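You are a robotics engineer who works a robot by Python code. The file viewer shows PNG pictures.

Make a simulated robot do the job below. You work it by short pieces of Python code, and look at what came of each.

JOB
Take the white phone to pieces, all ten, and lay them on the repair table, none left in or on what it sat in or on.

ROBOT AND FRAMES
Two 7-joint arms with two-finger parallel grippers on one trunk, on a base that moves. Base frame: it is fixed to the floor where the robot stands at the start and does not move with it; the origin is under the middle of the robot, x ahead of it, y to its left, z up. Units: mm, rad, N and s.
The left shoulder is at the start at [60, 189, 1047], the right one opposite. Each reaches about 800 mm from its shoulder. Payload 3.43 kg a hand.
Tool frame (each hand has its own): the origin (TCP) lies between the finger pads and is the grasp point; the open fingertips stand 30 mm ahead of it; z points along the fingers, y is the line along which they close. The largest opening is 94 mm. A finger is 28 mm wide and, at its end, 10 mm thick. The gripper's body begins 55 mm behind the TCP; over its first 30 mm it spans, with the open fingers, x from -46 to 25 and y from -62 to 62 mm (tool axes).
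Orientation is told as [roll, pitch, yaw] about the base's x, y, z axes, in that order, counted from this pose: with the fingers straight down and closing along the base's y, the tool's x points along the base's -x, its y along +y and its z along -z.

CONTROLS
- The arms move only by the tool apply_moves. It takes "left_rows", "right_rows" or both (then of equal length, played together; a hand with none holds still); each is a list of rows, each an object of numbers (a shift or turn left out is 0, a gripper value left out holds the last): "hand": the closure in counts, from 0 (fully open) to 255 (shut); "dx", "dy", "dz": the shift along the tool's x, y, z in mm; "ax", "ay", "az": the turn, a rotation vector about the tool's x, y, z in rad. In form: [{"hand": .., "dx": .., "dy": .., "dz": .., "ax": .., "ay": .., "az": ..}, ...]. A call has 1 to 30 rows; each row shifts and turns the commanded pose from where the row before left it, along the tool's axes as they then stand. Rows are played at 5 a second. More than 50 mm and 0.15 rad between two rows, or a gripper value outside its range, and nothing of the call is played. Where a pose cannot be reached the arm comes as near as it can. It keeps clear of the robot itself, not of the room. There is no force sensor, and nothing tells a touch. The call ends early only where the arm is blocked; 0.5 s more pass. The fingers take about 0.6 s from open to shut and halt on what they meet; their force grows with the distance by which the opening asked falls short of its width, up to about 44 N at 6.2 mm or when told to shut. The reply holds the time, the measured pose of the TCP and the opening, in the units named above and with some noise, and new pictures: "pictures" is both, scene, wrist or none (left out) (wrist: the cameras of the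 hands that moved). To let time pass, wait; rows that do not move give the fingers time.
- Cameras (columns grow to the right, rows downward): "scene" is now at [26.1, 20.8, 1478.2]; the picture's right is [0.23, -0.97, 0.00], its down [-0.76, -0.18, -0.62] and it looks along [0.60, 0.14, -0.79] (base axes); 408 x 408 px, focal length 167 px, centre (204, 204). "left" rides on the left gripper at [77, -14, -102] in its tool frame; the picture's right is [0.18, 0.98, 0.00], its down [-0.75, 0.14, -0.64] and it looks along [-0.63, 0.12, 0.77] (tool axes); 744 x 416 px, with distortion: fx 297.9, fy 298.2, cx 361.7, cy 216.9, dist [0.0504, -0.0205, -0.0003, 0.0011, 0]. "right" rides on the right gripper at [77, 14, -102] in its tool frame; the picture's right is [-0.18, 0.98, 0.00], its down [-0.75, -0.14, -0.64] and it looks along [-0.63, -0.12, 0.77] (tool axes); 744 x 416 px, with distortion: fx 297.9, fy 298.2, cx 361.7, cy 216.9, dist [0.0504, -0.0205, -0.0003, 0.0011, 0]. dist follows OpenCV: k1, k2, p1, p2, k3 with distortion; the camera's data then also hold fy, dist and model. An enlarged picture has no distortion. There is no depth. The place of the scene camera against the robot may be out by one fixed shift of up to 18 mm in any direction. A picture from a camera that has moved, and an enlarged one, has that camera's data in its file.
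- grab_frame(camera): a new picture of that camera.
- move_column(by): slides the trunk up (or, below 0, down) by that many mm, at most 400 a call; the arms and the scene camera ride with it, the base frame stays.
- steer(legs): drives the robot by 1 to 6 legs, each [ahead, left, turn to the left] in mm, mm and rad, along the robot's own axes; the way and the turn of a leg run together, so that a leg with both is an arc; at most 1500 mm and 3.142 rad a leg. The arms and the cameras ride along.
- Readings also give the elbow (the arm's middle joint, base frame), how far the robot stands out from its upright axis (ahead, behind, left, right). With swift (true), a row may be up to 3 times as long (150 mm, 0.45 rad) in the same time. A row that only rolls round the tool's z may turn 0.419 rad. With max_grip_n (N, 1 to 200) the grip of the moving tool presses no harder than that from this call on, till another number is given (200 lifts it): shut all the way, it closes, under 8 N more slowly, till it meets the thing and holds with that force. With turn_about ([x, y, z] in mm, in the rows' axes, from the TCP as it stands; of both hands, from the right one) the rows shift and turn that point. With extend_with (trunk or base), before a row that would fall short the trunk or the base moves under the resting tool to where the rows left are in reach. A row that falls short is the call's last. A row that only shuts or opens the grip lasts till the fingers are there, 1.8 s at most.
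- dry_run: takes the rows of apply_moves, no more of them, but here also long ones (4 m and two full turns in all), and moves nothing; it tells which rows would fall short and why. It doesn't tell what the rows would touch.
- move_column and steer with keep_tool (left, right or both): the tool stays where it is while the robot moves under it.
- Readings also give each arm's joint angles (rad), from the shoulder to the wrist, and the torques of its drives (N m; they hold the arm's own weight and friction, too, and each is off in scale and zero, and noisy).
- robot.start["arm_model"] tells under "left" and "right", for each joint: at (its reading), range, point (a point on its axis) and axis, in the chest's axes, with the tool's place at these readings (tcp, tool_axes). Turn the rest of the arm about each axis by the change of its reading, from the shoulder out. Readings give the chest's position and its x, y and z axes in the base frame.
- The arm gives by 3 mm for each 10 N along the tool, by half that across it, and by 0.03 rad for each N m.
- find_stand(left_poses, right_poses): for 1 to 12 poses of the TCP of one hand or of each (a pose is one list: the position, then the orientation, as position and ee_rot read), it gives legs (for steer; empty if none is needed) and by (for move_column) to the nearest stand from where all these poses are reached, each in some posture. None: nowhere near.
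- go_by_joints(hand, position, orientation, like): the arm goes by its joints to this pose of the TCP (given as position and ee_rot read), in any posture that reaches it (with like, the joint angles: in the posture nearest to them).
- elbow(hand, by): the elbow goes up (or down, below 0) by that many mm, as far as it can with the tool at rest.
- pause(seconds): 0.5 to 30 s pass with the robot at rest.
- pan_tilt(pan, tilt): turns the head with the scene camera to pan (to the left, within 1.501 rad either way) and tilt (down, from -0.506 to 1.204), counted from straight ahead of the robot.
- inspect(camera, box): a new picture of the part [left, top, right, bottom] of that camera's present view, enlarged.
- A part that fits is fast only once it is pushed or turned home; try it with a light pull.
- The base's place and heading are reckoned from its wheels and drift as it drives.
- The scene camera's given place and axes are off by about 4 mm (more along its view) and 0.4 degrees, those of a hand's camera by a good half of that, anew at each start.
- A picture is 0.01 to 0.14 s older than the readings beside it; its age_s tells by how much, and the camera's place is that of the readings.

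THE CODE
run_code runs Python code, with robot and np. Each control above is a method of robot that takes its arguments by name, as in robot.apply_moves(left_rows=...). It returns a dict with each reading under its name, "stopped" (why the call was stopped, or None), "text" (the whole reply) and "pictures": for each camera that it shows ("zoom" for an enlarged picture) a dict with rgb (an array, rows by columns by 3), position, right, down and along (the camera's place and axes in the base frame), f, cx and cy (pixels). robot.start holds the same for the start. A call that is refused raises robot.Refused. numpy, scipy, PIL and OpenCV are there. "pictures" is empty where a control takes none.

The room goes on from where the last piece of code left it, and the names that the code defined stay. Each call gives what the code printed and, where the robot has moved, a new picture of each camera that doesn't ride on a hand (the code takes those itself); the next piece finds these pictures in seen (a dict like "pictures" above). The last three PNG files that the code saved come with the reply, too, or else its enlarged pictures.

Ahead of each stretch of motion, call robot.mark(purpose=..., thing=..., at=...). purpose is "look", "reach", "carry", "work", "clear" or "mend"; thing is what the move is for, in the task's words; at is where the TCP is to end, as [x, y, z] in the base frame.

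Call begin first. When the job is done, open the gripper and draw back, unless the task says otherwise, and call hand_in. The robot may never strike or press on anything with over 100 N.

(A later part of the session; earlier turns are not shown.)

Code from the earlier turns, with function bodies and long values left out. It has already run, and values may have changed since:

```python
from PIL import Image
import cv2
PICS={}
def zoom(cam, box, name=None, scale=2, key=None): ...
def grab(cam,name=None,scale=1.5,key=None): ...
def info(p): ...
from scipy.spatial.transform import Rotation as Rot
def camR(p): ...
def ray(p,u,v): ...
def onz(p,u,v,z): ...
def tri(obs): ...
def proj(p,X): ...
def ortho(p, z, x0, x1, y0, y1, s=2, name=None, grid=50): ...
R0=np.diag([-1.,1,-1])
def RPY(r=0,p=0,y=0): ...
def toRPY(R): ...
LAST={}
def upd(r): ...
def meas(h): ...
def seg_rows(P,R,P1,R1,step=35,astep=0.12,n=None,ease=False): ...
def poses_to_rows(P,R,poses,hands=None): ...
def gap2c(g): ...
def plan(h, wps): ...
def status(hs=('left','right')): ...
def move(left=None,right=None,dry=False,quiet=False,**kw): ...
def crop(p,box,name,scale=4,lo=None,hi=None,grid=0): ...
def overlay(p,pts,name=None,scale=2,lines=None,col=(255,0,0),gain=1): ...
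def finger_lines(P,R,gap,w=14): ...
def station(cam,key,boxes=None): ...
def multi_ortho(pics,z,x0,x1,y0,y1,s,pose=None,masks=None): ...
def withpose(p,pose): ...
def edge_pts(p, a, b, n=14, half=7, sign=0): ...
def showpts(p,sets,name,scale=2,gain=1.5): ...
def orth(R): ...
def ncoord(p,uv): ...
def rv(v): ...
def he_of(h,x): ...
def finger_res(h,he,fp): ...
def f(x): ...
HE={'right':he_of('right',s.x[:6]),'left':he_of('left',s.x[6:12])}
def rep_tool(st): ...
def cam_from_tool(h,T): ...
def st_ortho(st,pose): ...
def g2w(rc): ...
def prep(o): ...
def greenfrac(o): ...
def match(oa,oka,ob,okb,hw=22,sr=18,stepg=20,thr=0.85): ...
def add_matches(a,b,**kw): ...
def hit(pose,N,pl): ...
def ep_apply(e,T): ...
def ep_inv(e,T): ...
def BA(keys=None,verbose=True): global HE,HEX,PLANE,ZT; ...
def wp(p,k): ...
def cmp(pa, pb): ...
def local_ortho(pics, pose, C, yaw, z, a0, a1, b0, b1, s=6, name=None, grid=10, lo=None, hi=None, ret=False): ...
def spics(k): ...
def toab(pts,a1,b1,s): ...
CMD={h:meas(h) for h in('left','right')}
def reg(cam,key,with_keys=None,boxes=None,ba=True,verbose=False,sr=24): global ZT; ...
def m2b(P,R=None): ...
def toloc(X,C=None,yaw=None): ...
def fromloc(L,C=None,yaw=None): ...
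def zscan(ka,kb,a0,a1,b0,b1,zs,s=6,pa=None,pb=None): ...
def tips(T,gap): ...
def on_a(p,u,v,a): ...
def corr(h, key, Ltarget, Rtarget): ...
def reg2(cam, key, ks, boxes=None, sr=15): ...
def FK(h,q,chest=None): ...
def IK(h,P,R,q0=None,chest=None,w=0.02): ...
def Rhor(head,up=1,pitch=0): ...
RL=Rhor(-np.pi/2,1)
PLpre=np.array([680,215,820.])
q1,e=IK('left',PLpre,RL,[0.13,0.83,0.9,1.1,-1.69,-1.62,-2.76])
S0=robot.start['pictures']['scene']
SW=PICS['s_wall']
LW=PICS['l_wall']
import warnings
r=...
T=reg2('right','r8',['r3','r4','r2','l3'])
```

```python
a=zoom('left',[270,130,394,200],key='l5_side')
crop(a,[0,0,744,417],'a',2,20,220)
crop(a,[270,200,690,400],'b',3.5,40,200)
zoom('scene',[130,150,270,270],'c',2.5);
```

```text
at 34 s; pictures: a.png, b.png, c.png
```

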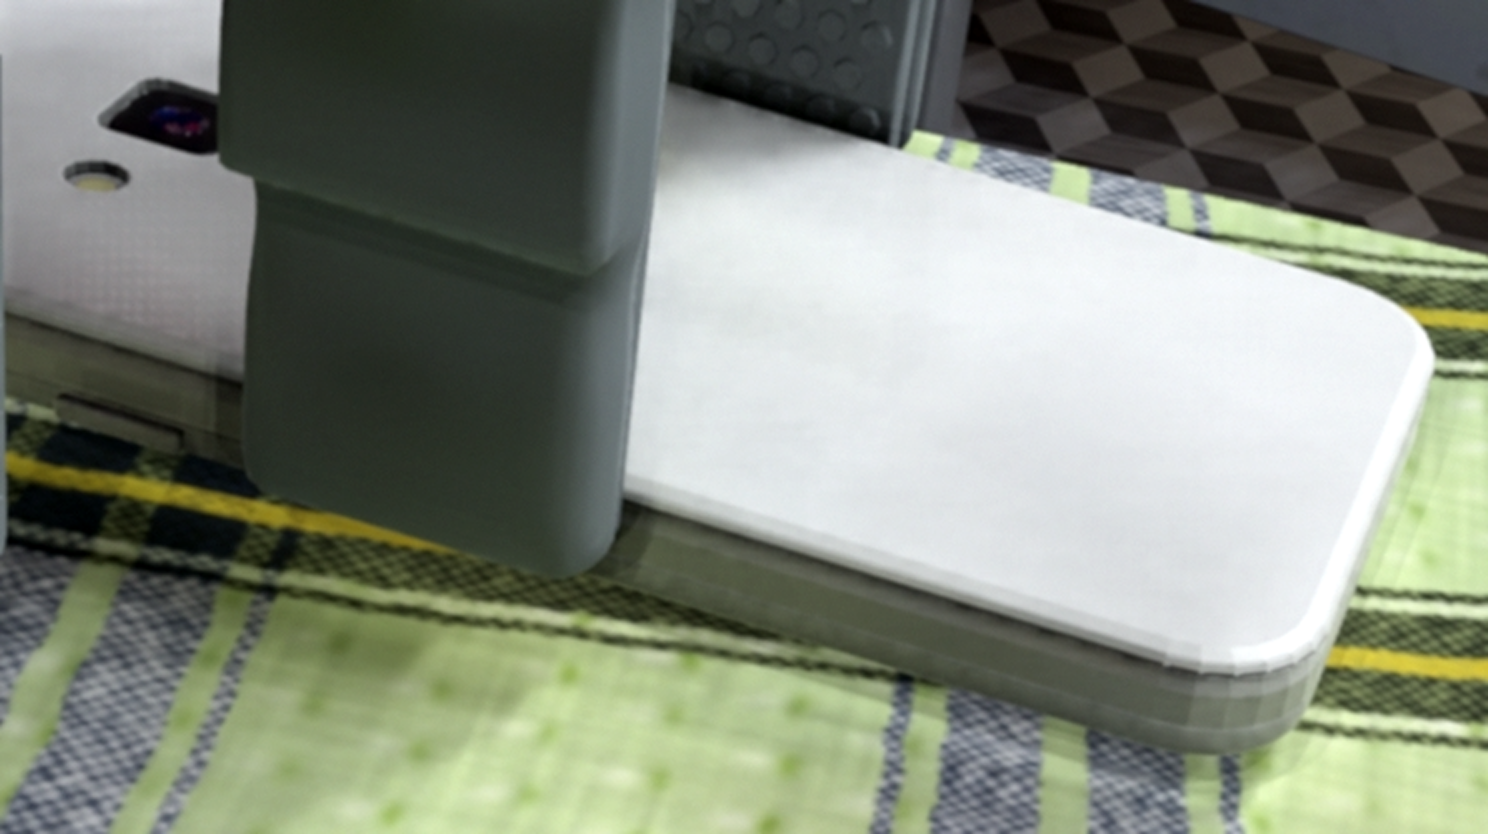

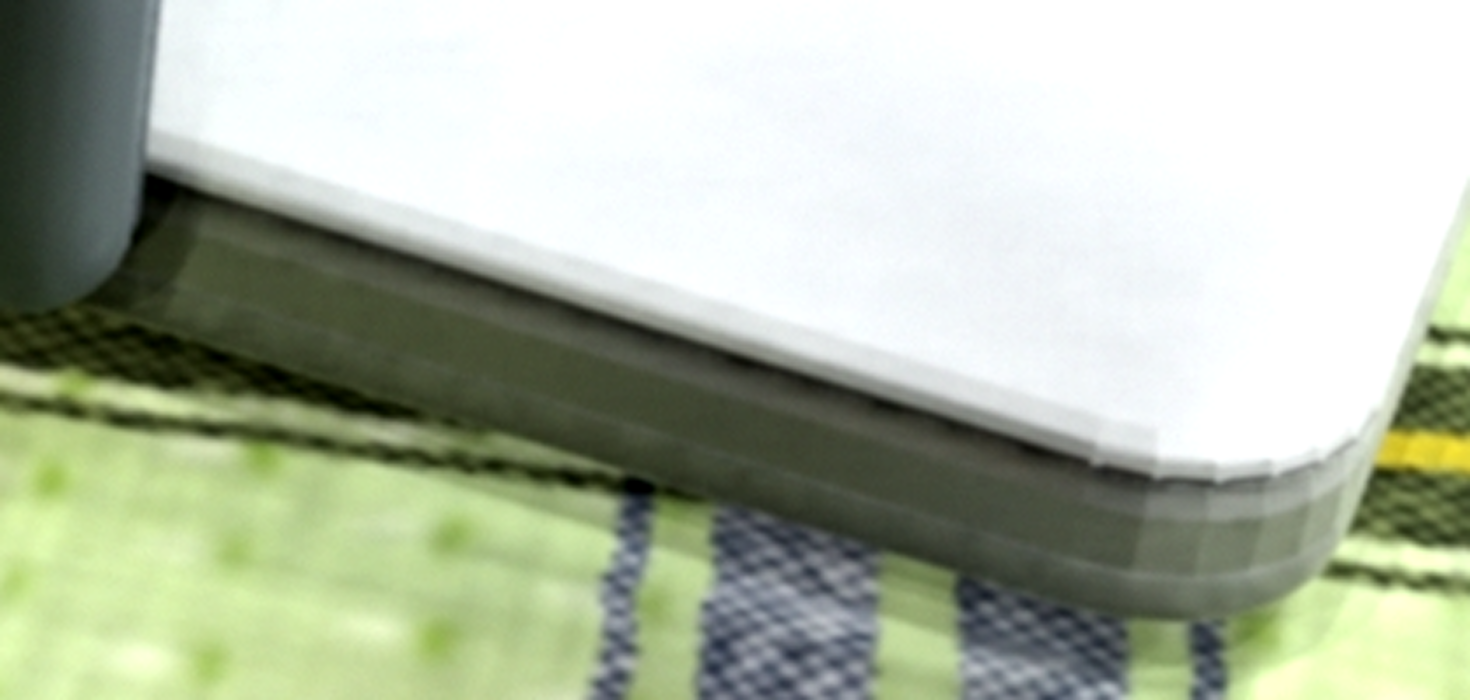

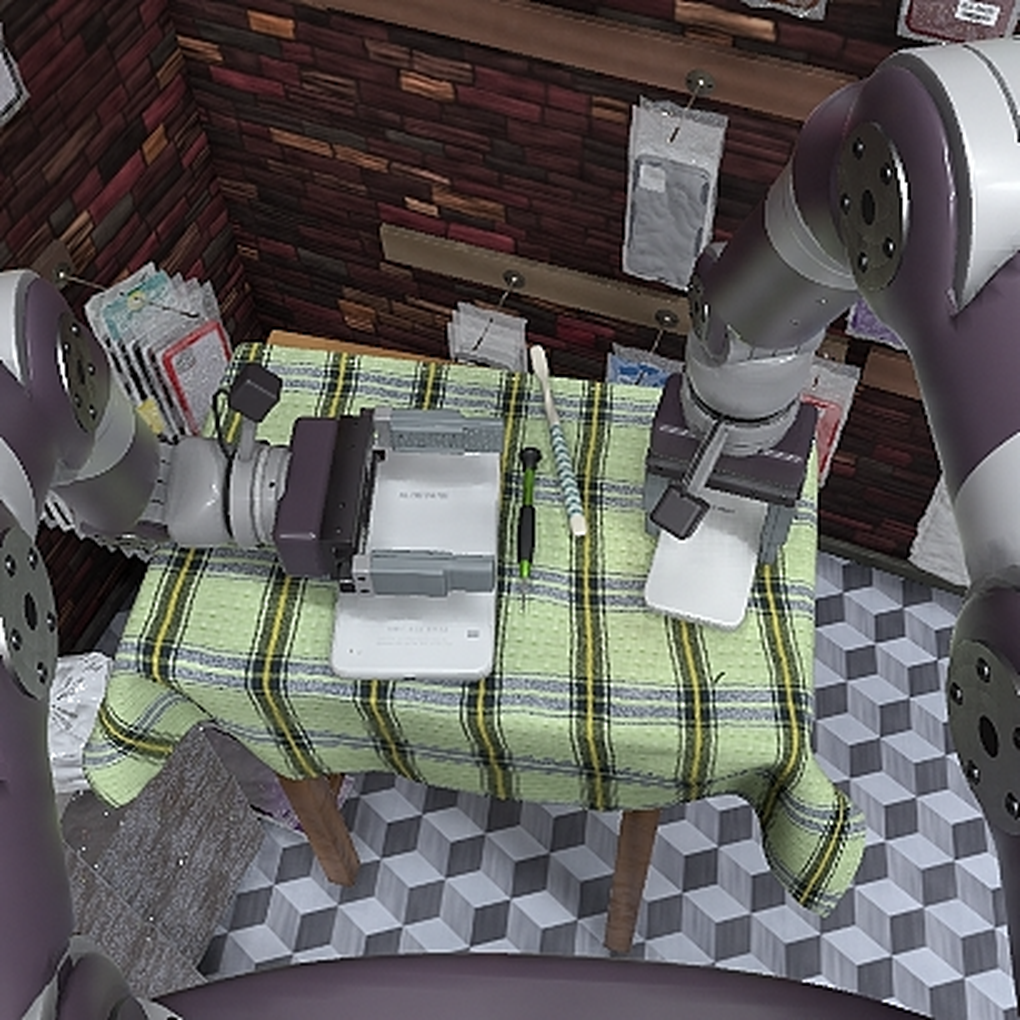

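```python
robot.mark(purpose="carry", thing="white phone", at=[680,108,867])
RR=RPY(0,0,-np.pi/2)
r=move(right=[dict(d=[0,0,15],n=1),dict(p=[695,60,845],R=RPY(0,0,-1.05),step=25,astep=0.14),dict(p=[681,100,866],R=RR,step=20,astep=0.13),dict(p=[680.5,106,867],n=1)])
status()
grab('left','a'); grab('right','b');
```

```text
right pos [679.5 106.1 867.9] rpy [-0.003, -0.001, -1.566] gap 69.0 err [-1.   0.1  0.9] rerr [-0.001, 0.003, 0.005] tq [0.08, -13.78, -8.73, -3.83, 0.05, -0.08, -0.04]
clock 36.6
left pos [680.4 215.8 819.7] rpy [-0.487, 1.568, 1.083] gap 93.7 err [ 0.4  0.8 -0.3] rerr [0.002, -0.001, -0.001] tq [0.24, -9.85, -5.3, -1.63, 0.55, -0.88, 0.02]
right pos [679.5 106.1 867.9] rpy [-0.003, -0.001, -1.566] gap 69.0 err [-1.   0.1  0.9] rerr [-0.001, 0.003, 0.005] tq [0.08, -13.78, -8.73, -3.83, 0.05, -0.08, -0.04]
at 37 s; pictures: scene, a.png, b.png
```

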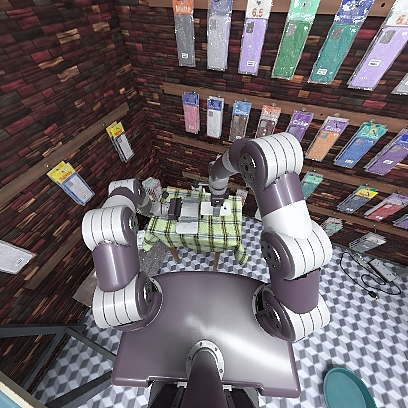

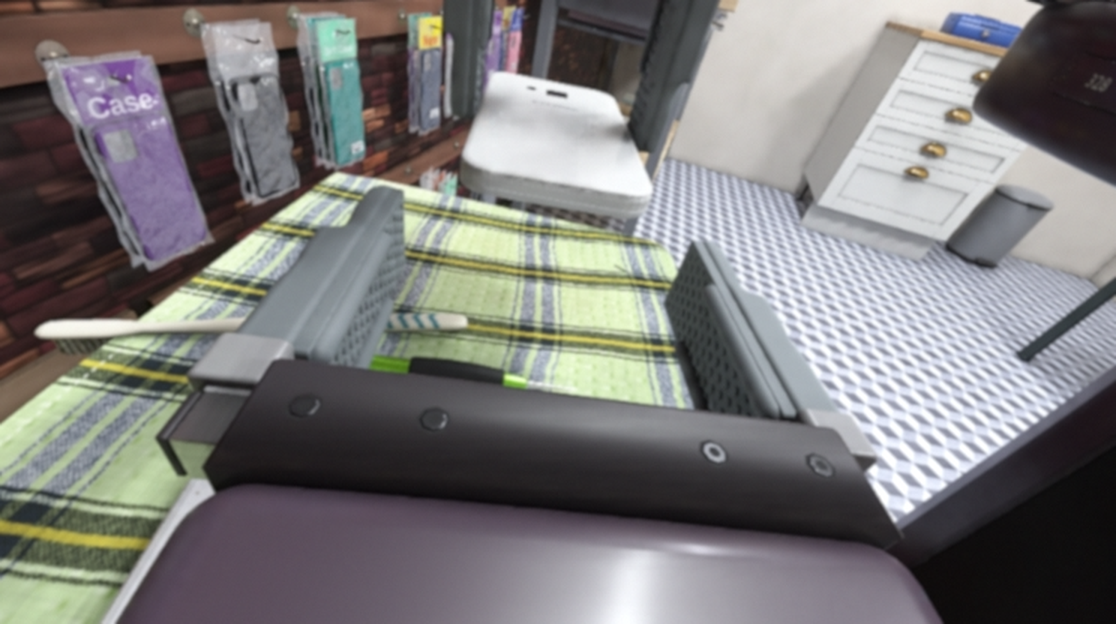

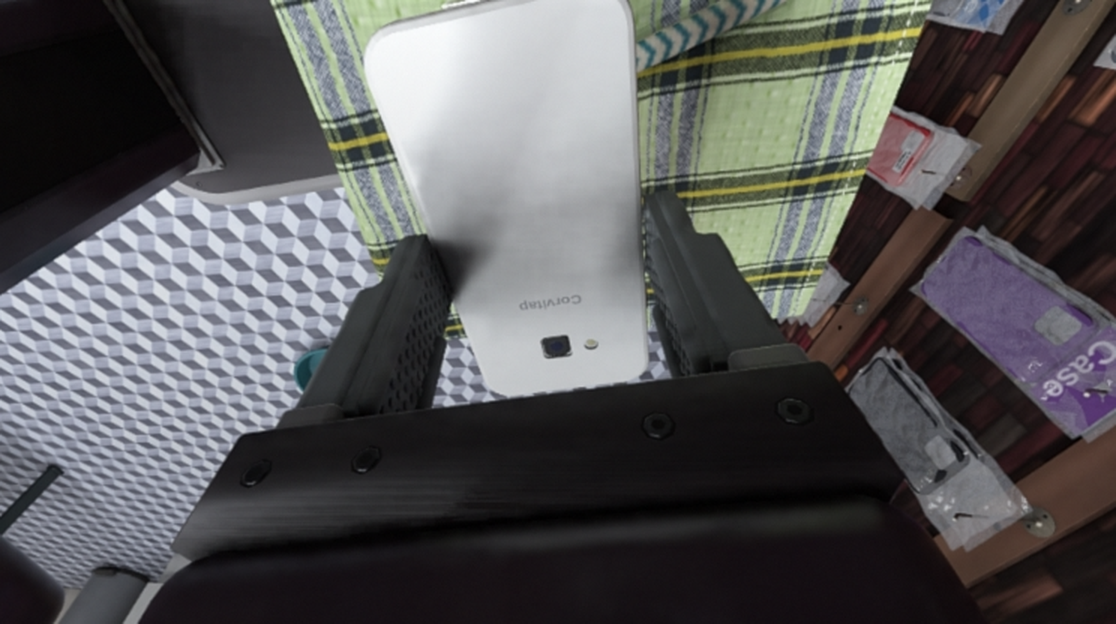

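```python
def tool_pic(p,h):
    # picture with the camera placed in its own tool frame
    return withpose(p,HE[h])
def rrect(L,W,r_,n=6):
    pts=[]
    for (sa,sb,a0) in[(1,1,0),(-1,1,90),(-1,-1,180),(1,-1,270)]:
        for t in np.radians(np.linspace(a0,a0+90,n)): pts.append((sa*(L/2-r_)+r_*np.cos(t),sb*(W/2-r_)+r_*np.sin(t)))
    pts.append(pts[0]); return np.array(pts)
def outline(T,z,L=136,W=69,r_=10):
    o=rrect(L,W,r_); return np.c_[o,np.full(len(o),z)]@T[1].T+T[0]
def mul(A,B): return A[0]+A[1]@B[0],A[1]@B[1]
def inv(A): return -A[1].T@A[0],A[1].T
# phone frame in right tool frame (origin: bottom centre; x along the phone, z up)
PH_R=(np.array([0.2,0,37.2]),R0.copy())
TL,TR=meas('left'),meas('right')
PH_L=mul(inv(TL),mul(TR,PH_R)); print(PH_L[0],Rot.from_matrix(PH_L[1]).as_rotvec())
a=zoom('left',[295,80,445,165],key='l6_end'); b=zoom('left',[290,20,450,110],key='l6_far')
overlay(tool_pic(a,'left'),None,'a',2,[outline(PH_L,z) for z in(0,)]+[outline(PH_L,9.3,132,65,8)])
crop(a,[0,0,744,417],'b',2,40,230,grid=50)
overlay(tool_pic(b,'left'),None,'c',2,[outline(PH_L,9.3,132,65,8)]+finger_lines(*mul(inv(TL),TR),69));
```

```text
[ 11.27   0.91 109.51] [-2.22  0.01 -2.22]
at 37 s; pictures: a.png, b.png, c.png
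```

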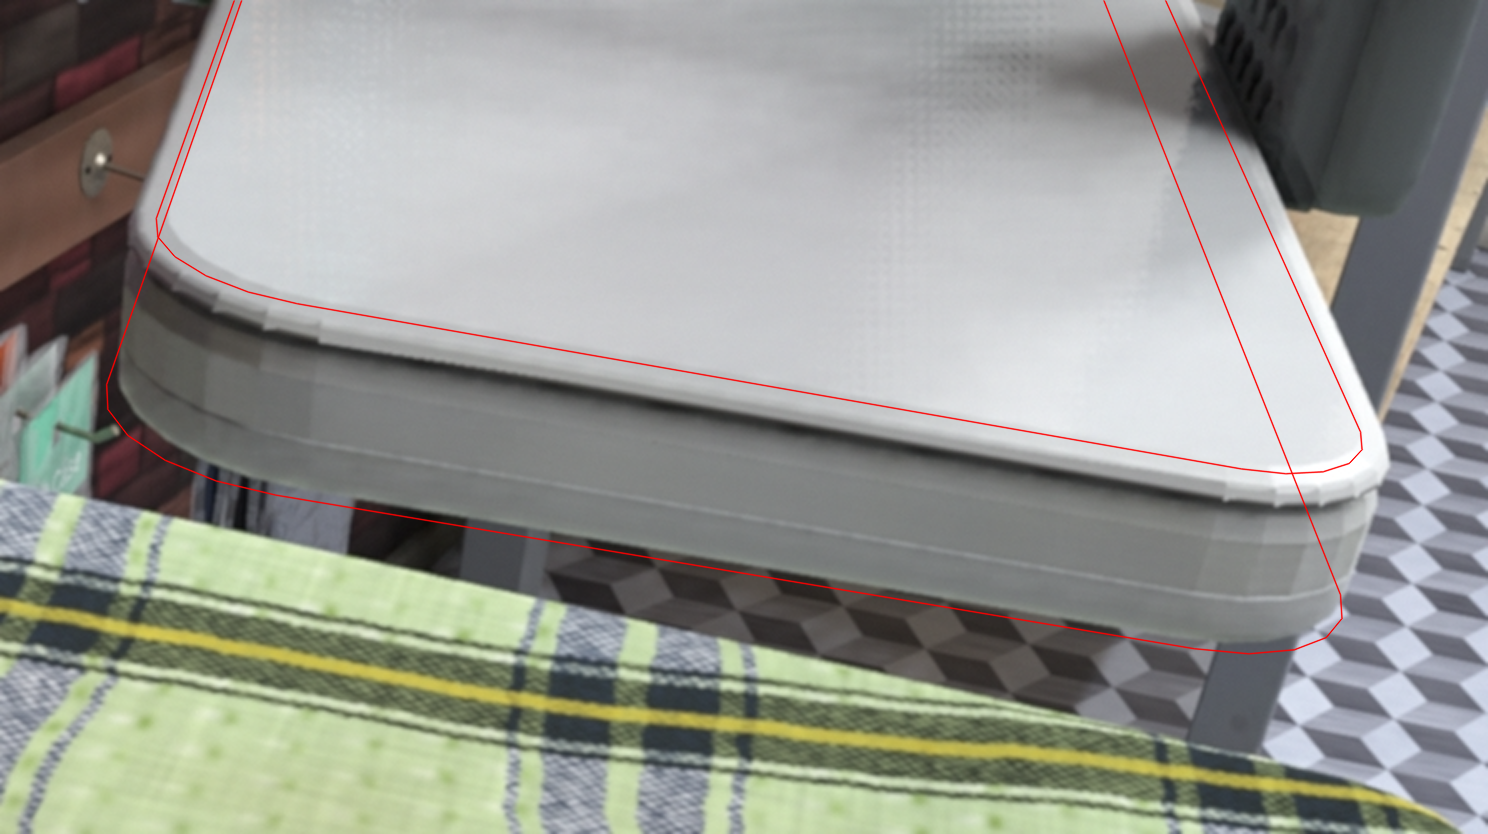

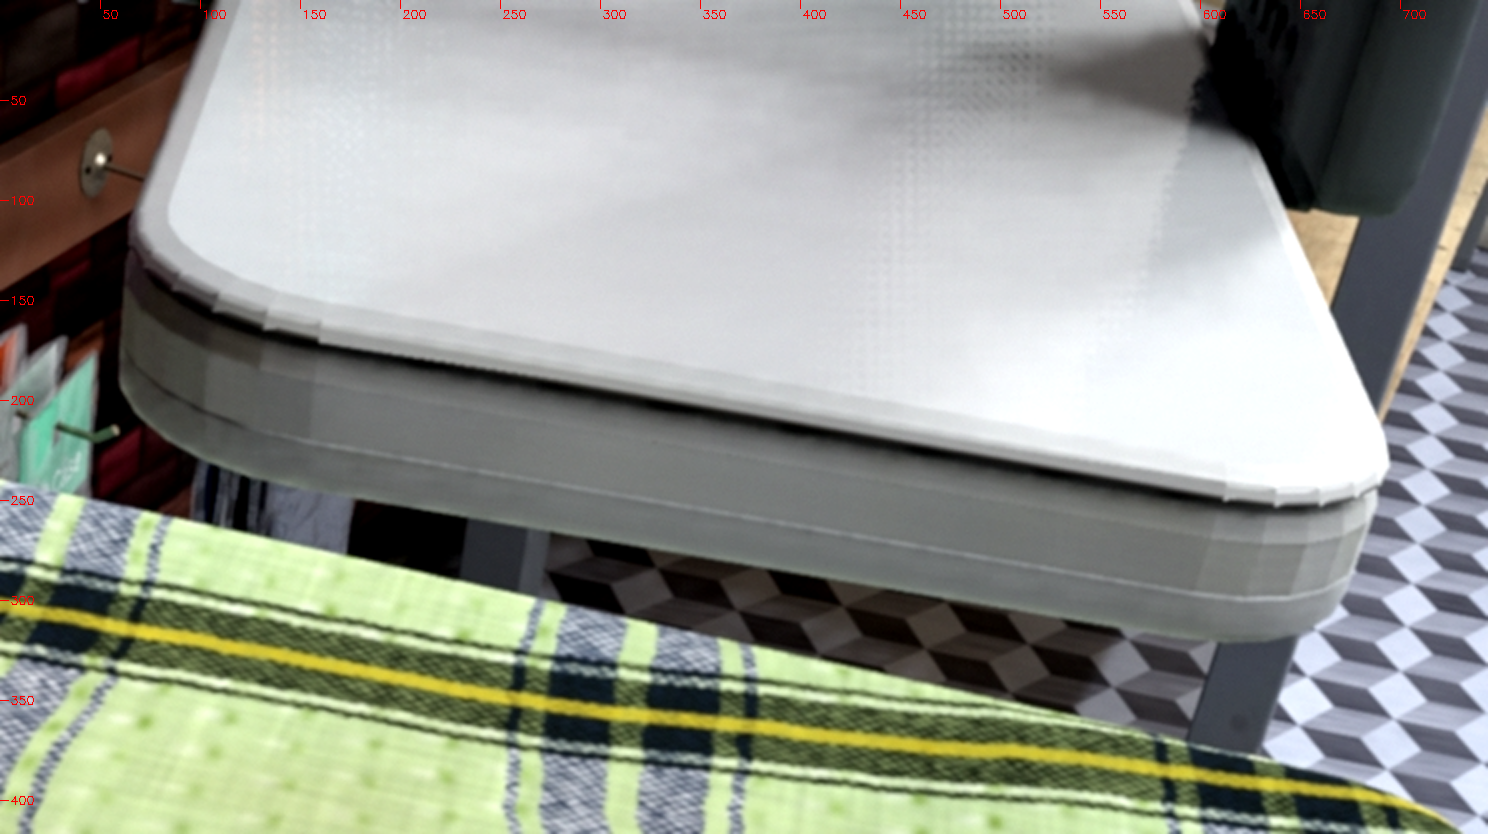

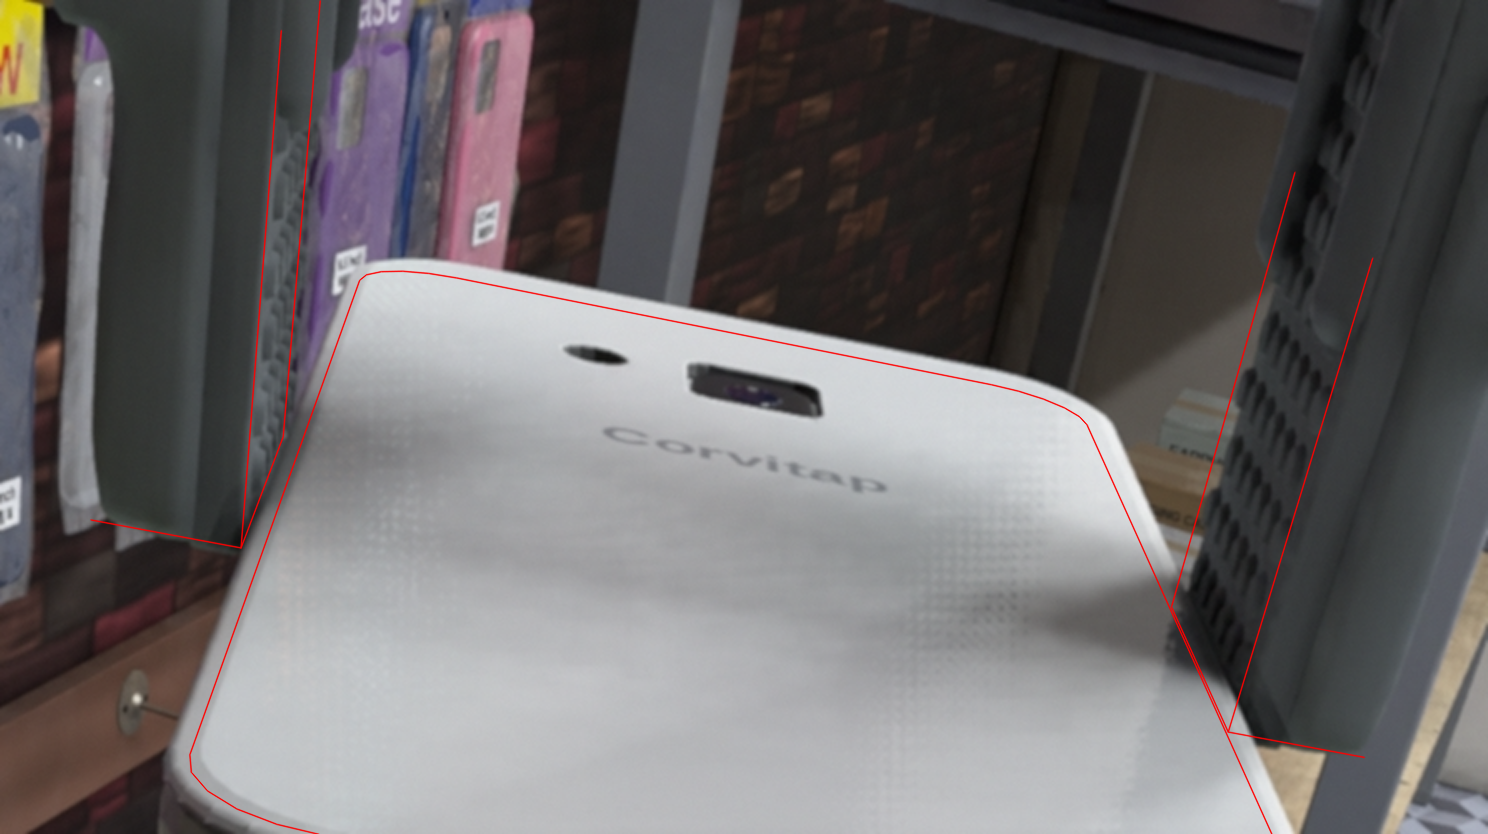

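```python
robot.mark(purpose="reach", thing="white phone's body", at=[680.5,215,820])
r=move(right=[dict(d=[0.8,39,-2.0],n=4)],left=[dict(n=4,gap=77)])
TL,TR=meas('left'),meas('right')
PH_L=mul(inv(TL),mul(TR,PH_R)); print(PH_L[0])
a=zoom('left',[255,130,475,255],key='l7_end'); b=zoom('right',[170,0,520,160],key='r9')
overlay(tool_pic(a,'left'),None,'a',2,[outline(PH_L,z) for z in(0,)]+[outline(PH_L,9.3,132,65,8)]+finger_lines(np.zeros(3),np.eye(3),LAST['left_finger_gap']))
TLR=mul(inv(TR),TL)
def top_edges(T,gap): return [[T[0]+T[1]@np.array(q) for q in [(13.6,s_*gap/2,0),(13.6,s_*gap/2,30),(13.6,s_*(gap/2+10),30)]] for s_ in(1,-1)]
overlay(tool_pic(b,'right'),None,'b',2,[outline(PH_R,8.3)]+top_edges(TLR,LAST['left_finger_gap']),gain=1.3);
```

```text
left pos [680.3 215.4 819.7] rpy [-0.317, 1.57, 1.253] gap 77.1 err [ 0.3  0.4 -0.3] rerr [0.001, -0.0, -0.001] tq [0.44, -10.01, -5.43, -2.07, 0.49, -0.86, 0.03]
right pos [680.7 144.1 864.8] rpy [-0.003, -0.001, -1.566] gap 69.0 err [-0.6 -0.9 -0.2] rerr [-0.001, 0.003, 0.005] tq [0.32, -14.38, -9.29, -4.21, 0.06, 0.03, -0.03]
clock 37.9
[ 7.95 -0.35 71.13]
at 38 s; pictures: scene, a.png, b.png
```

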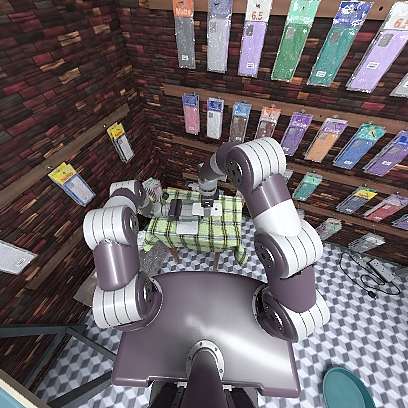

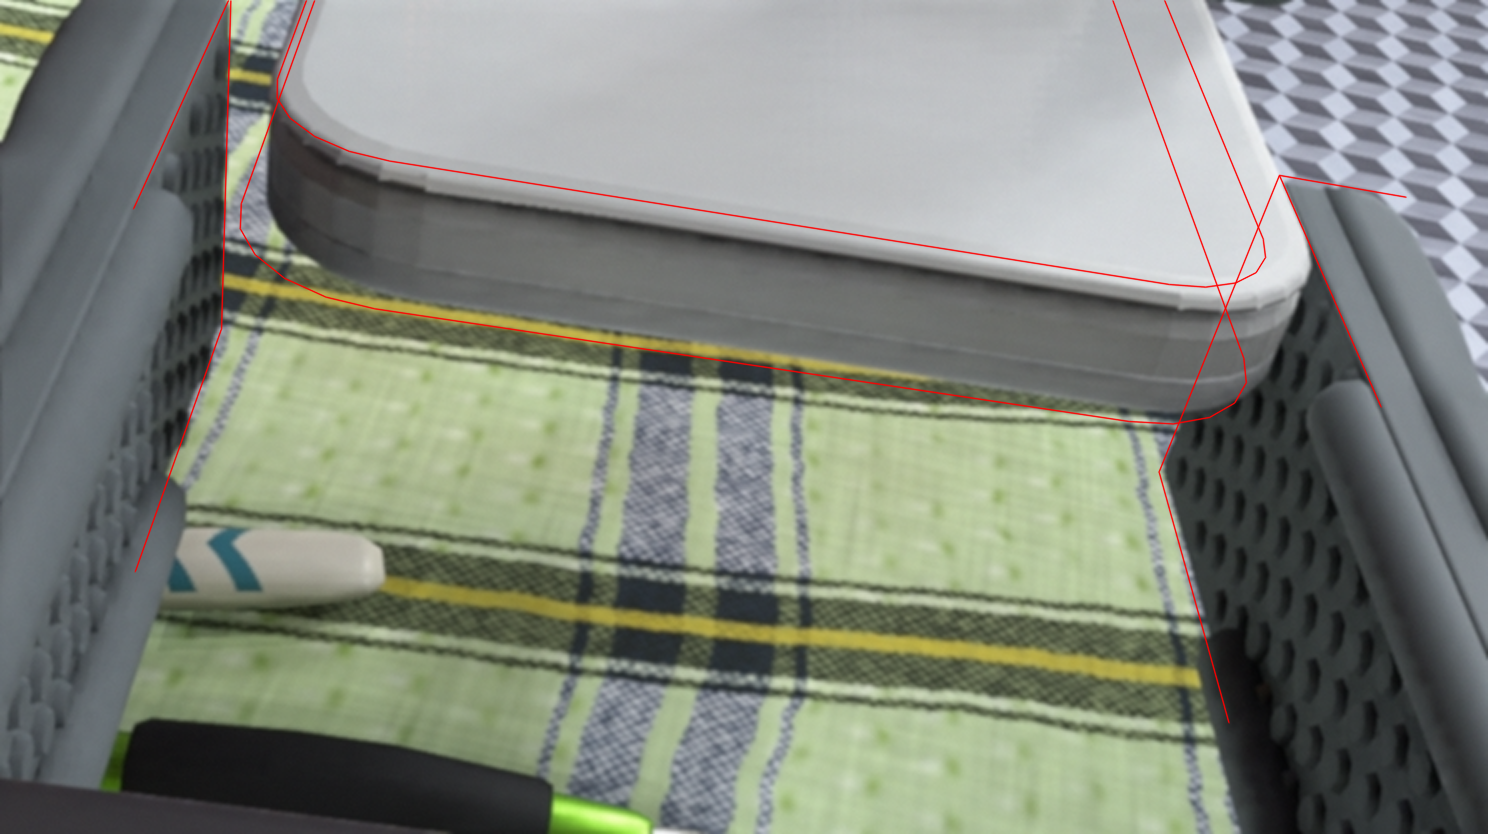

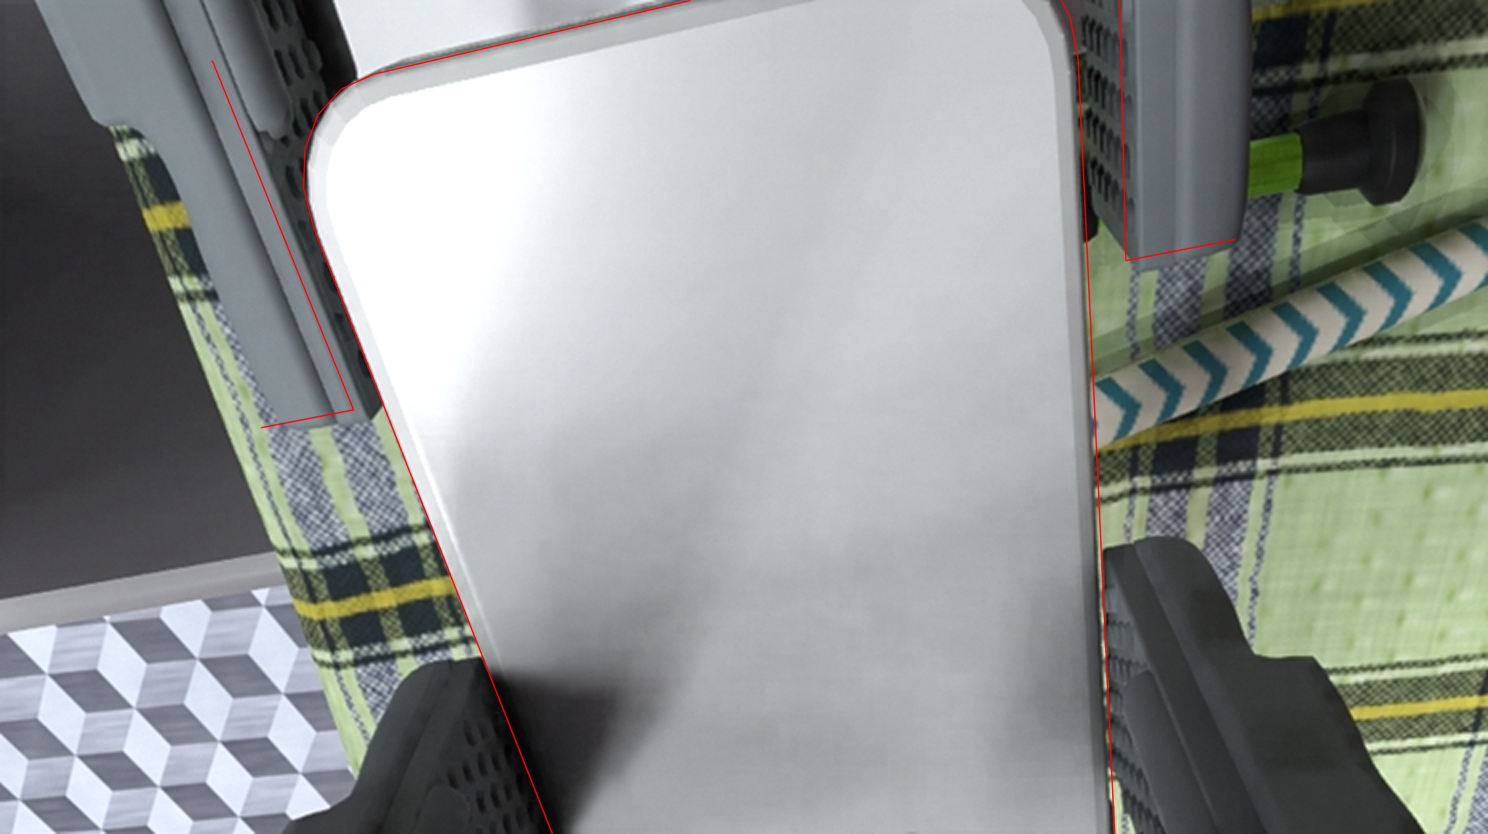

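```python
def end_profile(zend,name='a',y0=-20,y1=20):
    a=tool_pic(zoom('left',[310,140,434,210]),'left')
    xs=np.arange(22,4,-0.05); ys=np.arange(-36,36,0.05)
    X,Y=np.meshgrid(xs,ys,indexing='ij'); uv=proj(a,np.stack([X,Y,np.full_like(X,zend)],-1)).astype(np.float32)
    im=cv2.remap(a['rgb'],uv[...,0]-.5,uv[...,1]-.5,cv2.INTER_CUBIC)
    out=(np.clip((im.astype(float)-60)/(170-60),0,1)*255).astype(np.uint8)
    for x in range(5,22):
        r_=int((22-x)/0.05); cv2.line(out,(0,r_),(25,r_),(255,0,0),1); cv2.putText(out,str(x),(28,r_+4),0,0.4,(255,0,0),1); cv2.line(out,(720,r_),(730,r_),(255,0,0),1)
    Image.fromarray(out).save(name+'.png')
    for (ya,yb) in[(-20,-10),(10,20)]:
        pr=im[:,(ys>ya)&(ys<yb)].astype(float).mean((1,2)); print([(round(float(x),1),int(v)) for x,v in zip(xs[::4],pr[::4]) if 7<x<17])
end_profile(2.3)
```

```text
[(17.0, 47), (16.8, 25), (16.6, 40), (16.4, 59), (16.2, 69), (16.0, 79), (15.8, 86), (15.6, 93), (15.4, 98), (15.2, 101), (15.0, 101), (14.8, 100), (14.6, 101), (14.4, 102), (14.2, 102), (14.0, 103), (13.8, 102), (13.6, 102), (13.4, 103), (13.2, 102), (13.0, 102), (12.8, 102), (12.6, 102), (12.4, 102), (12.2, 102), (12.0, 100), (11.8, 95), (11.6, 82), (11.4, 85), (11.2, 88), (11.0, 91), (10.8, 93), (10.6, 94), (10.4, 95), (10.2, 94), (10.0, 96), (9.8, 100), (9.6, 106), (9.4, 115), (9.2, 80), (9.0, 102), (8.8, 130), (8.6, 132), (8.4, 130), (8.2, 107), (8.0, 82), (7.8, 80), (7.6, 78), (7.4, 78), (7.2, 81)]
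[(17.0, 25), (16.8, 40), (16.6, 56), (16.4, 65), (16.2, 75), (16.0, 82), (15.8, 90), (15.6, 95), (15.4, 98), (15.2, 100), (15.0, 97), (14.8, 99), (14.6, 100), (14.4, 99), (14.2, 99), (14.0, 99), (13.8, 99), (13.6, 99), (13.4, 99), (13.2, 98), (13.0, 98), (12.8, 98), (12.6, 98), (12.4, 98), (12.2, 97), (12.0, 100), (11.8, 88), (11.6, 85), (11.4, 87), (11.2, 87), (11.0, 92), (10.8, 95), (10.6, 98), (10.4, 98), (10.2, 98), (10.0, 101), (9.8, 108), (9.6, 121), (9.4, 96), (9.2, 83), (9.0, 81), (8.8, 80), (8.6, 82), (8.4, 92), (8.2, 107), (8.0, 121), (7.8, 130), (7.6, 132), (7.4, 139), (7.2, 139)]
at 38 s; pictures: a.png
```

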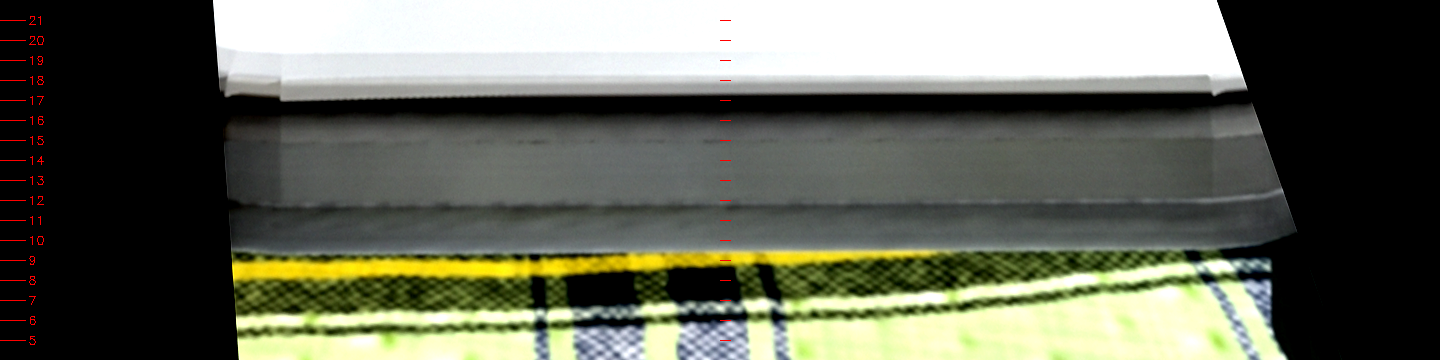

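```python
robot.mark(purpose="work", thing="white phone's back cover", at=[681,145,872])
r=move(right=[dict(n=1,gap=0)],max_grip_n=22)
r=move(left=[dict(n=1,gap=0)],max_grip_n=30)
status()
end_profile(2.3,'a')
r=move(right=[dict(d=[0,0,5],n=4)]); status()
zoom('left',[255,60,475,230],'b'); zoom('right',[170,0,520,270],'c');
```

```text
right pos [679.7 144.  866.6] rpy [0.001, -0.002, -1.567] gap 68.6 err [-1.6 -1.   1.6] rerr [-0.002, -0.001, 0.004] tq [0.12, -13.71, -9.27, -4.46, 0.01, 0.02, -0.03]
clock 38.4
left pos [680.6 215.7 819.5] rpy [-1.262, 1.572, 0.305] gap 68.4 err [ 0.6  0.7 -0.5] rerr [-0.0, 0.001, -0.004] tq [0.6, -10.51, -5.64, -2.3, 1.26, -0.74, 0.11]
clock 39.6
left pos [680.6 215.7 819.5] rpy [-1.262, 1.572, 0.305] gap 68.4 err [ 0.6  0.7 -0.5] rerr [-0.0, 0.001, -0.004] tq [0.6, -10.51, -5.64, -2.3, 1.26, -0.74, 0.11]
right pos [680.8 144.6 867.2] rpy [0.002, -0.003, -1.571] gap 68.6 err [-0.5 -0.4  2.2] rerr [-0.003, -0.002, -0.0] tq [-1.05, -14.04, -8.58, -3.38, 0.15, 0.35, -0.1]
[(17.0, 80), (16.8, 90), (16.6, 99), (16.4, 106), (16.2, 112), (16.0, 115), (15.8, 113), (15.6, 109), (15.4, 111), (15.2, 111), (15.0, 111), (14.8, 112), (14.6, 112), (14.4, 112), (14.2, 112), (14.0, 111), (13.8, 111), (13.6, 111), (13.4, 111), (13.2, 111), (13.0, 111), (12.8, 109), (12.6, 104), (12.4, 93), (12.2, 97), (12.0, 100), (11.8, 102), (11.6, 103), (11.4, 104), (11.2, 104), (11.0, 103), (10.8, 106), (10.6, 111), (10.4, 119), (10.2, 123), (10.0, 89), (9.8, 90), (9.6, 87), (9.4, 86), (9.2, 88), (9.0, 114), (8.8, 147), (8.6, 151), (8.4, 149), (8.2, 124), (8.0, 94), (7.8, 91), (7.6, 90), (7.4, 90), (7.2, 92)]
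[(17.0, 76), (16.8, 86), (16.6, 94), (16.4, 102), (16.2, 107), (16.0, 111), (15.8, 112), (15.6, 109), (15.4, 111), (15.2, 112), (15.0, 111), (14.8, 111), (14.6, 110), (14.4, 110), (14.2, 111), (14.0, 110), (13.8, 110), (13.6, 110), (13.4, 110), (13.2, 110), (13.0, 110), (12.8, 108), (12.6, 112), (12.4, 96), (12.2, 96), (12.0, 97), (11.8, 99), (11.6, 104), (11.4, 107), (11.2, 109), (11.0, 108), (10.8, 109), (10.6, 114), (10.4, 122), (10.2, 141), (10.0, 129), (9.8, 118), (9.6, 106), (9.4, 98), (9.2, 95), (9.0, 92), (8.8, 92), (8.6, 96), (8.4, 111), (8.2, 128), (8.0, 142), (7.8, 148), (7.6, 151), (7.4, 160), (7.2, 156)]
right pos [680.2 144.2 868.7] rpy [0.002, -0.005, -1.571] gap 68.6 err [-1.1 -0.8 -1.3] rerr [-0.005, -0.002, -0.0] tq [-0.44, -16.26, -10.13, -4.03, 0.02, 0.76, -0.14]
clock 40.7
left pos [680.5 214.1 819.8] rpy [-3.12, 1.561, -1.552] gap 68.4 err [ 0.5 -0.9 -0.2] rerr [-0.01, -0.0, -0.003] tq [0.92, -8.54, -5.41, -2.27, 0.94, 0.24, 0.07]
right pos [680.2 144.2 868.7] rpy [0.002, -0.005, -1.571] gap 68.6 err [-1.1 -0.8 -1.3] rerr [-0.005, -0.002, -0.0] tq [-0.44, -16.26, -10.13, -4.03, 0.02, 0.76, -0.14]
at 41 s; pictures: scene, a.png, b.png, c.png
```

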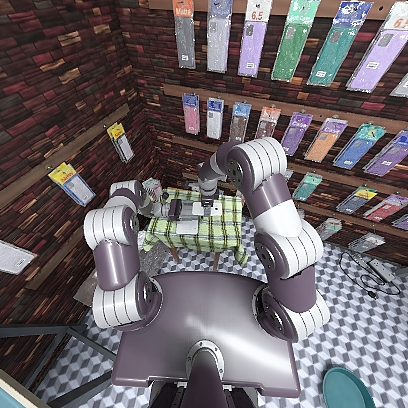

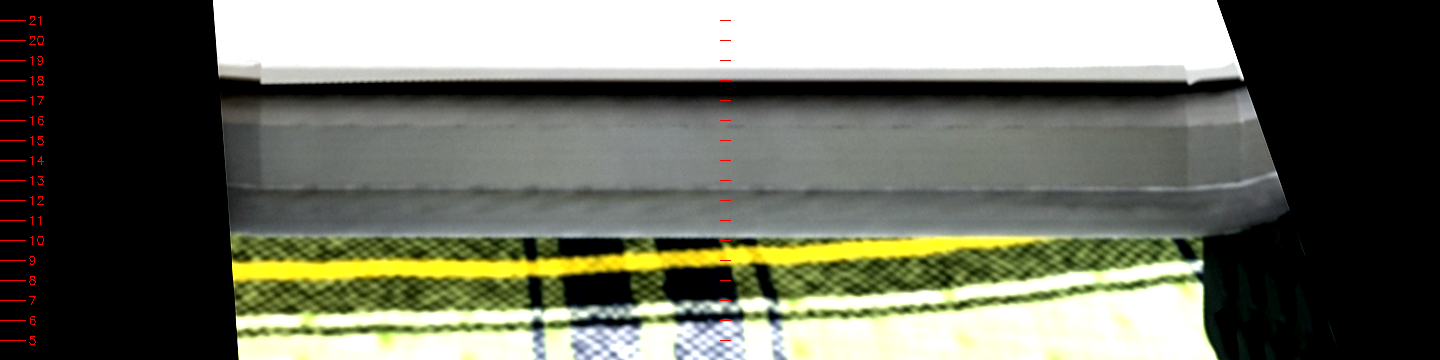

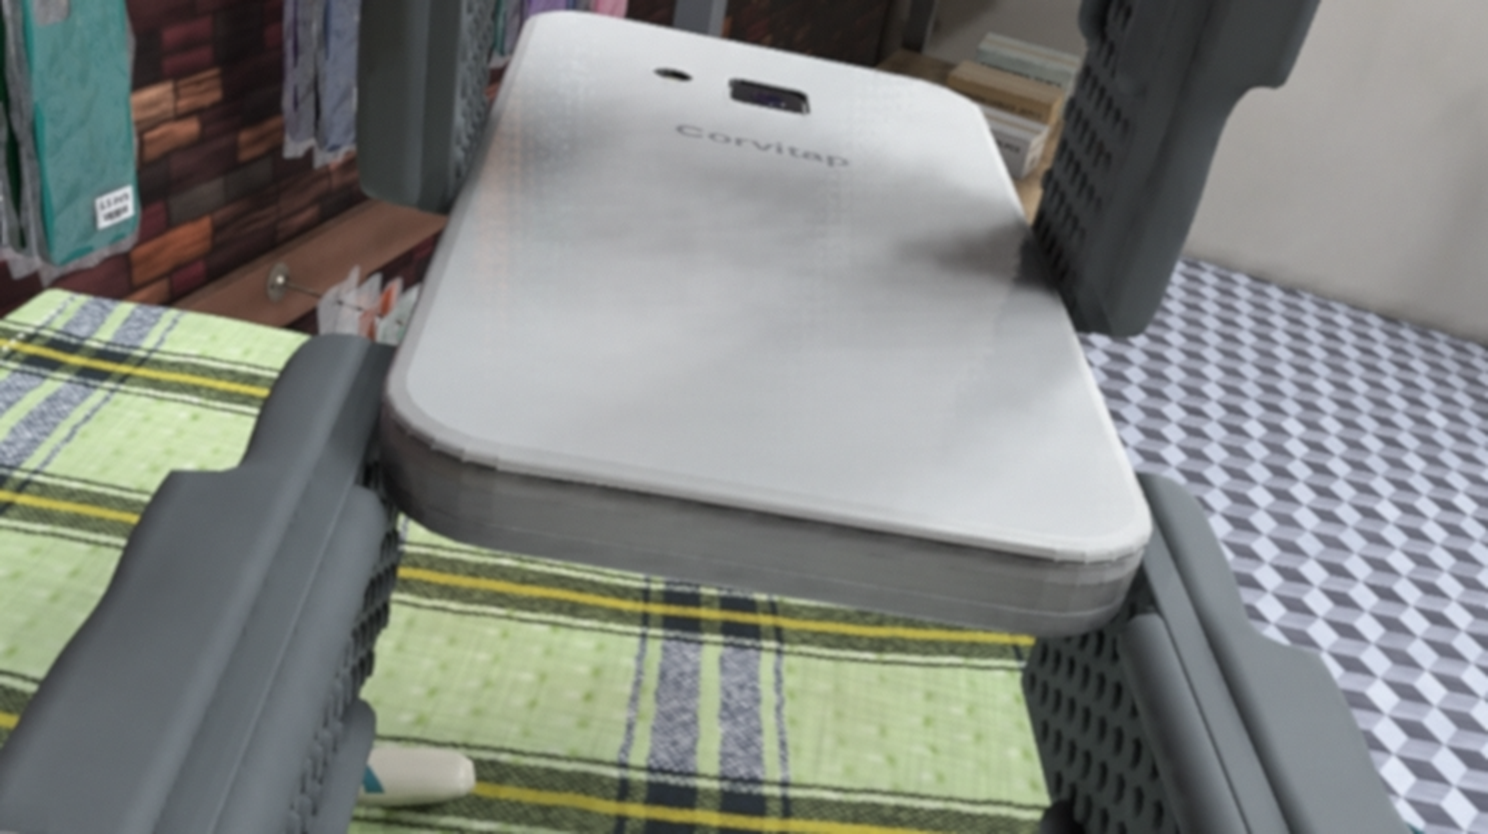

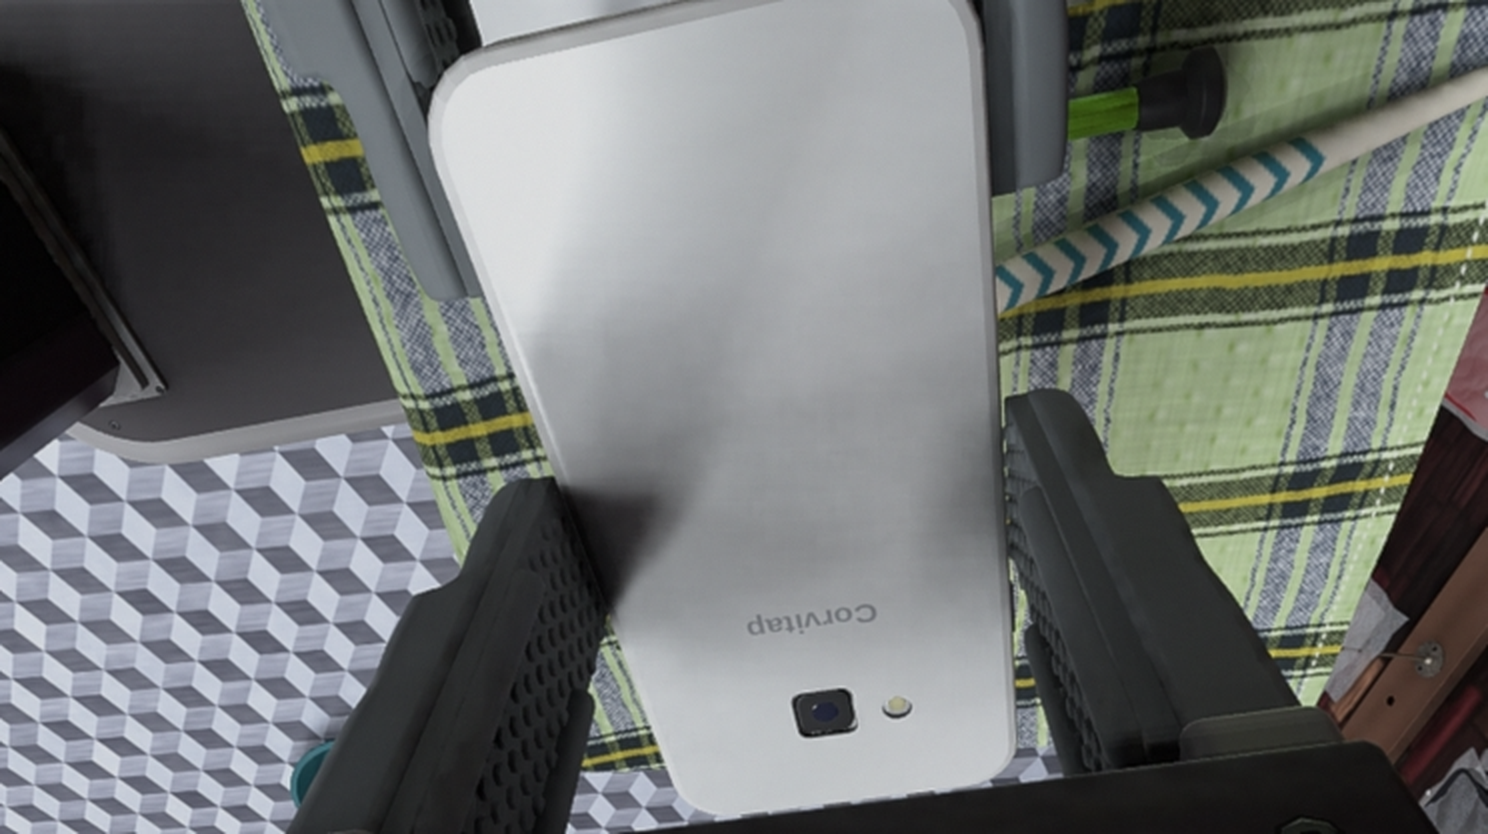

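```python
def wrench(h,q0,t0):
    # rough external force at the TCP from the change of the joint torques
    q=np.array(LAST[h+'_joint angles']); J=np.zeros((6,7)); P,R,_=FK(h,q)
    for i in range(7):
        d=q.copy(); d[i]+=1e-4; p,r_,_=FK(h,d); J[:3,i]=(p-P)/1e-4/1000; J[3:,i]=Rot.from_matrix(r_@R.T).as_rotvec()/1e-4
    dt=np.array(LAST[h+'_joint torques'])-t0; W=np.diag([1/.3,1/.4,1/.4,1/.3,1/.08,1/.08,1/.05])
    A_=np.vstack([W@J.T,np.diag([.02,.02,.02,2,2,2])]); return np.linalg.lstsq(A_,np.r_[W@dt,np.zeros(6)],rcond=None)[0]
TQ0={'left':np.array([0.35,-9.95,-5.37,-1.9,0.5,-0.86,0.03]),'right':np.array([0.2,-14.0,-9.1,-4.1,0.04,0,-0.03])}
r=move(right=[dict(d=[0,0,4],n=4)]); status()
print({h:wrench(h,None,TQ0[h]) for h in TQ0})
end_profile(2.3,'a')
zoom('left',[255,60,475,230],'b'); zoom('right',[170,0,520,270],'c');
```

```text
right pos [679.9 144.3 870.9] rpy [0.002, -0.003, -1.569] gap 68.7 err [-1.4 -0.7 -3.1] rerr [-0.003, -0.002, 0.002] tq [0.31, -16.64, -10.76, -4.59, -0.04, 0.58, -0.13]
clock 41.7
left pos [680.3 214.1 819.9] rpy [-3.072, 1.561, -1.502] gap 68.5 err [ 0.3 -0.9 -0.1] rerr [-0.01, -0.001, -0.001] tq [1.39, -8.85, -4.74, -2.27, 0.41, 0.3, 0.07]
right pos [679.9 144.3 870.9] rpy [0.002, -0.003, -1.569] gap 68.7 err [-1.4 -0.7 -3.1] rerr [-0.003, -0.002, 0.002] tq [0.31, -16.64, -10.76, -4.59, -0.04, 0.58, -0.13]
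{'left': array([ 1.8 ,  2.45, -5.02,  0.11,  0.04, -0.1 ]), 'right': array([-1.91, -1.48,  7.3 ,  0.03,  0.11,  0.1 ])}
[(17.0, 48), (16.8, 28), (16.6, 51), (16.4, 70), (16.2, 77), (16.0, 87), (15.8, 93), (15.6, 99), (15.4, 105), (15.2, 107), (15.0, 108), (14.8, 109), (14.6, 110), (14.4, 110), (14.2, 111), (14.0, 111), (13.8, 110), (13.6, 111), (13.4, 110), (13.2, 109), (13.0, 110), (12.8, 110), (12.6, 110), (12.4, 110), (12.2, 108), (12.0, 95), (11.8, 87), (11.6, 96), (11.4, 103), (11.2, 104), (11.0, 103), (10.8, 104), (10.6, 105), (10.4, 104), (10.2, 107), (10.0, 110), (9.8, 121), (9.6, 124), (9.4, 105), (9.2, 171), (9.0, 194), (8.8, 158), (8.6, 96), (8.4, 87), (8.2, 88), (8.0, 89), (7.8, 87), (7.6, 85), (7.4, 85), (7.2, 101)]
[(17.0, 55), (16.8, 28), (16.6, 48), (16.4, 68), (16.2, 75), (16.0, 84), (15.8, 90), (15.6, 98), (15.4, 102), (15.2, 105), (15.0, 107), (14.8, 111), (14.6, 112), (14.4, 112), (14.2, 112), (14.0, 113), (13.8, 112), (13.6, 113), (13.4, 113), (13.2, 112), (13.0, 112), (12.8, 112), (12.6, 112), (12.4, 112), (12.2, 111), (12.0, 101), (11.8, 88), (11.6, 90), (11.4, 100), (11.2, 108), (11.0, 108), (10.8, 108), (10.6, 109), (10.4, 109), (10.2, 111), (10.0, 115), (9.8, 125), (9.6, 124), (9.4, 92), (9.2, 100), (9.0, 109), (8.8, 121), (8.6, 129), (8.4, 130), (8.2, 125), (8.0, 118), (7.8, 107), (7.6, 98), (7.4, 94), (7.2, 91)]
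at 42 s; pictures: scene, a.png, b.png, c.png
```

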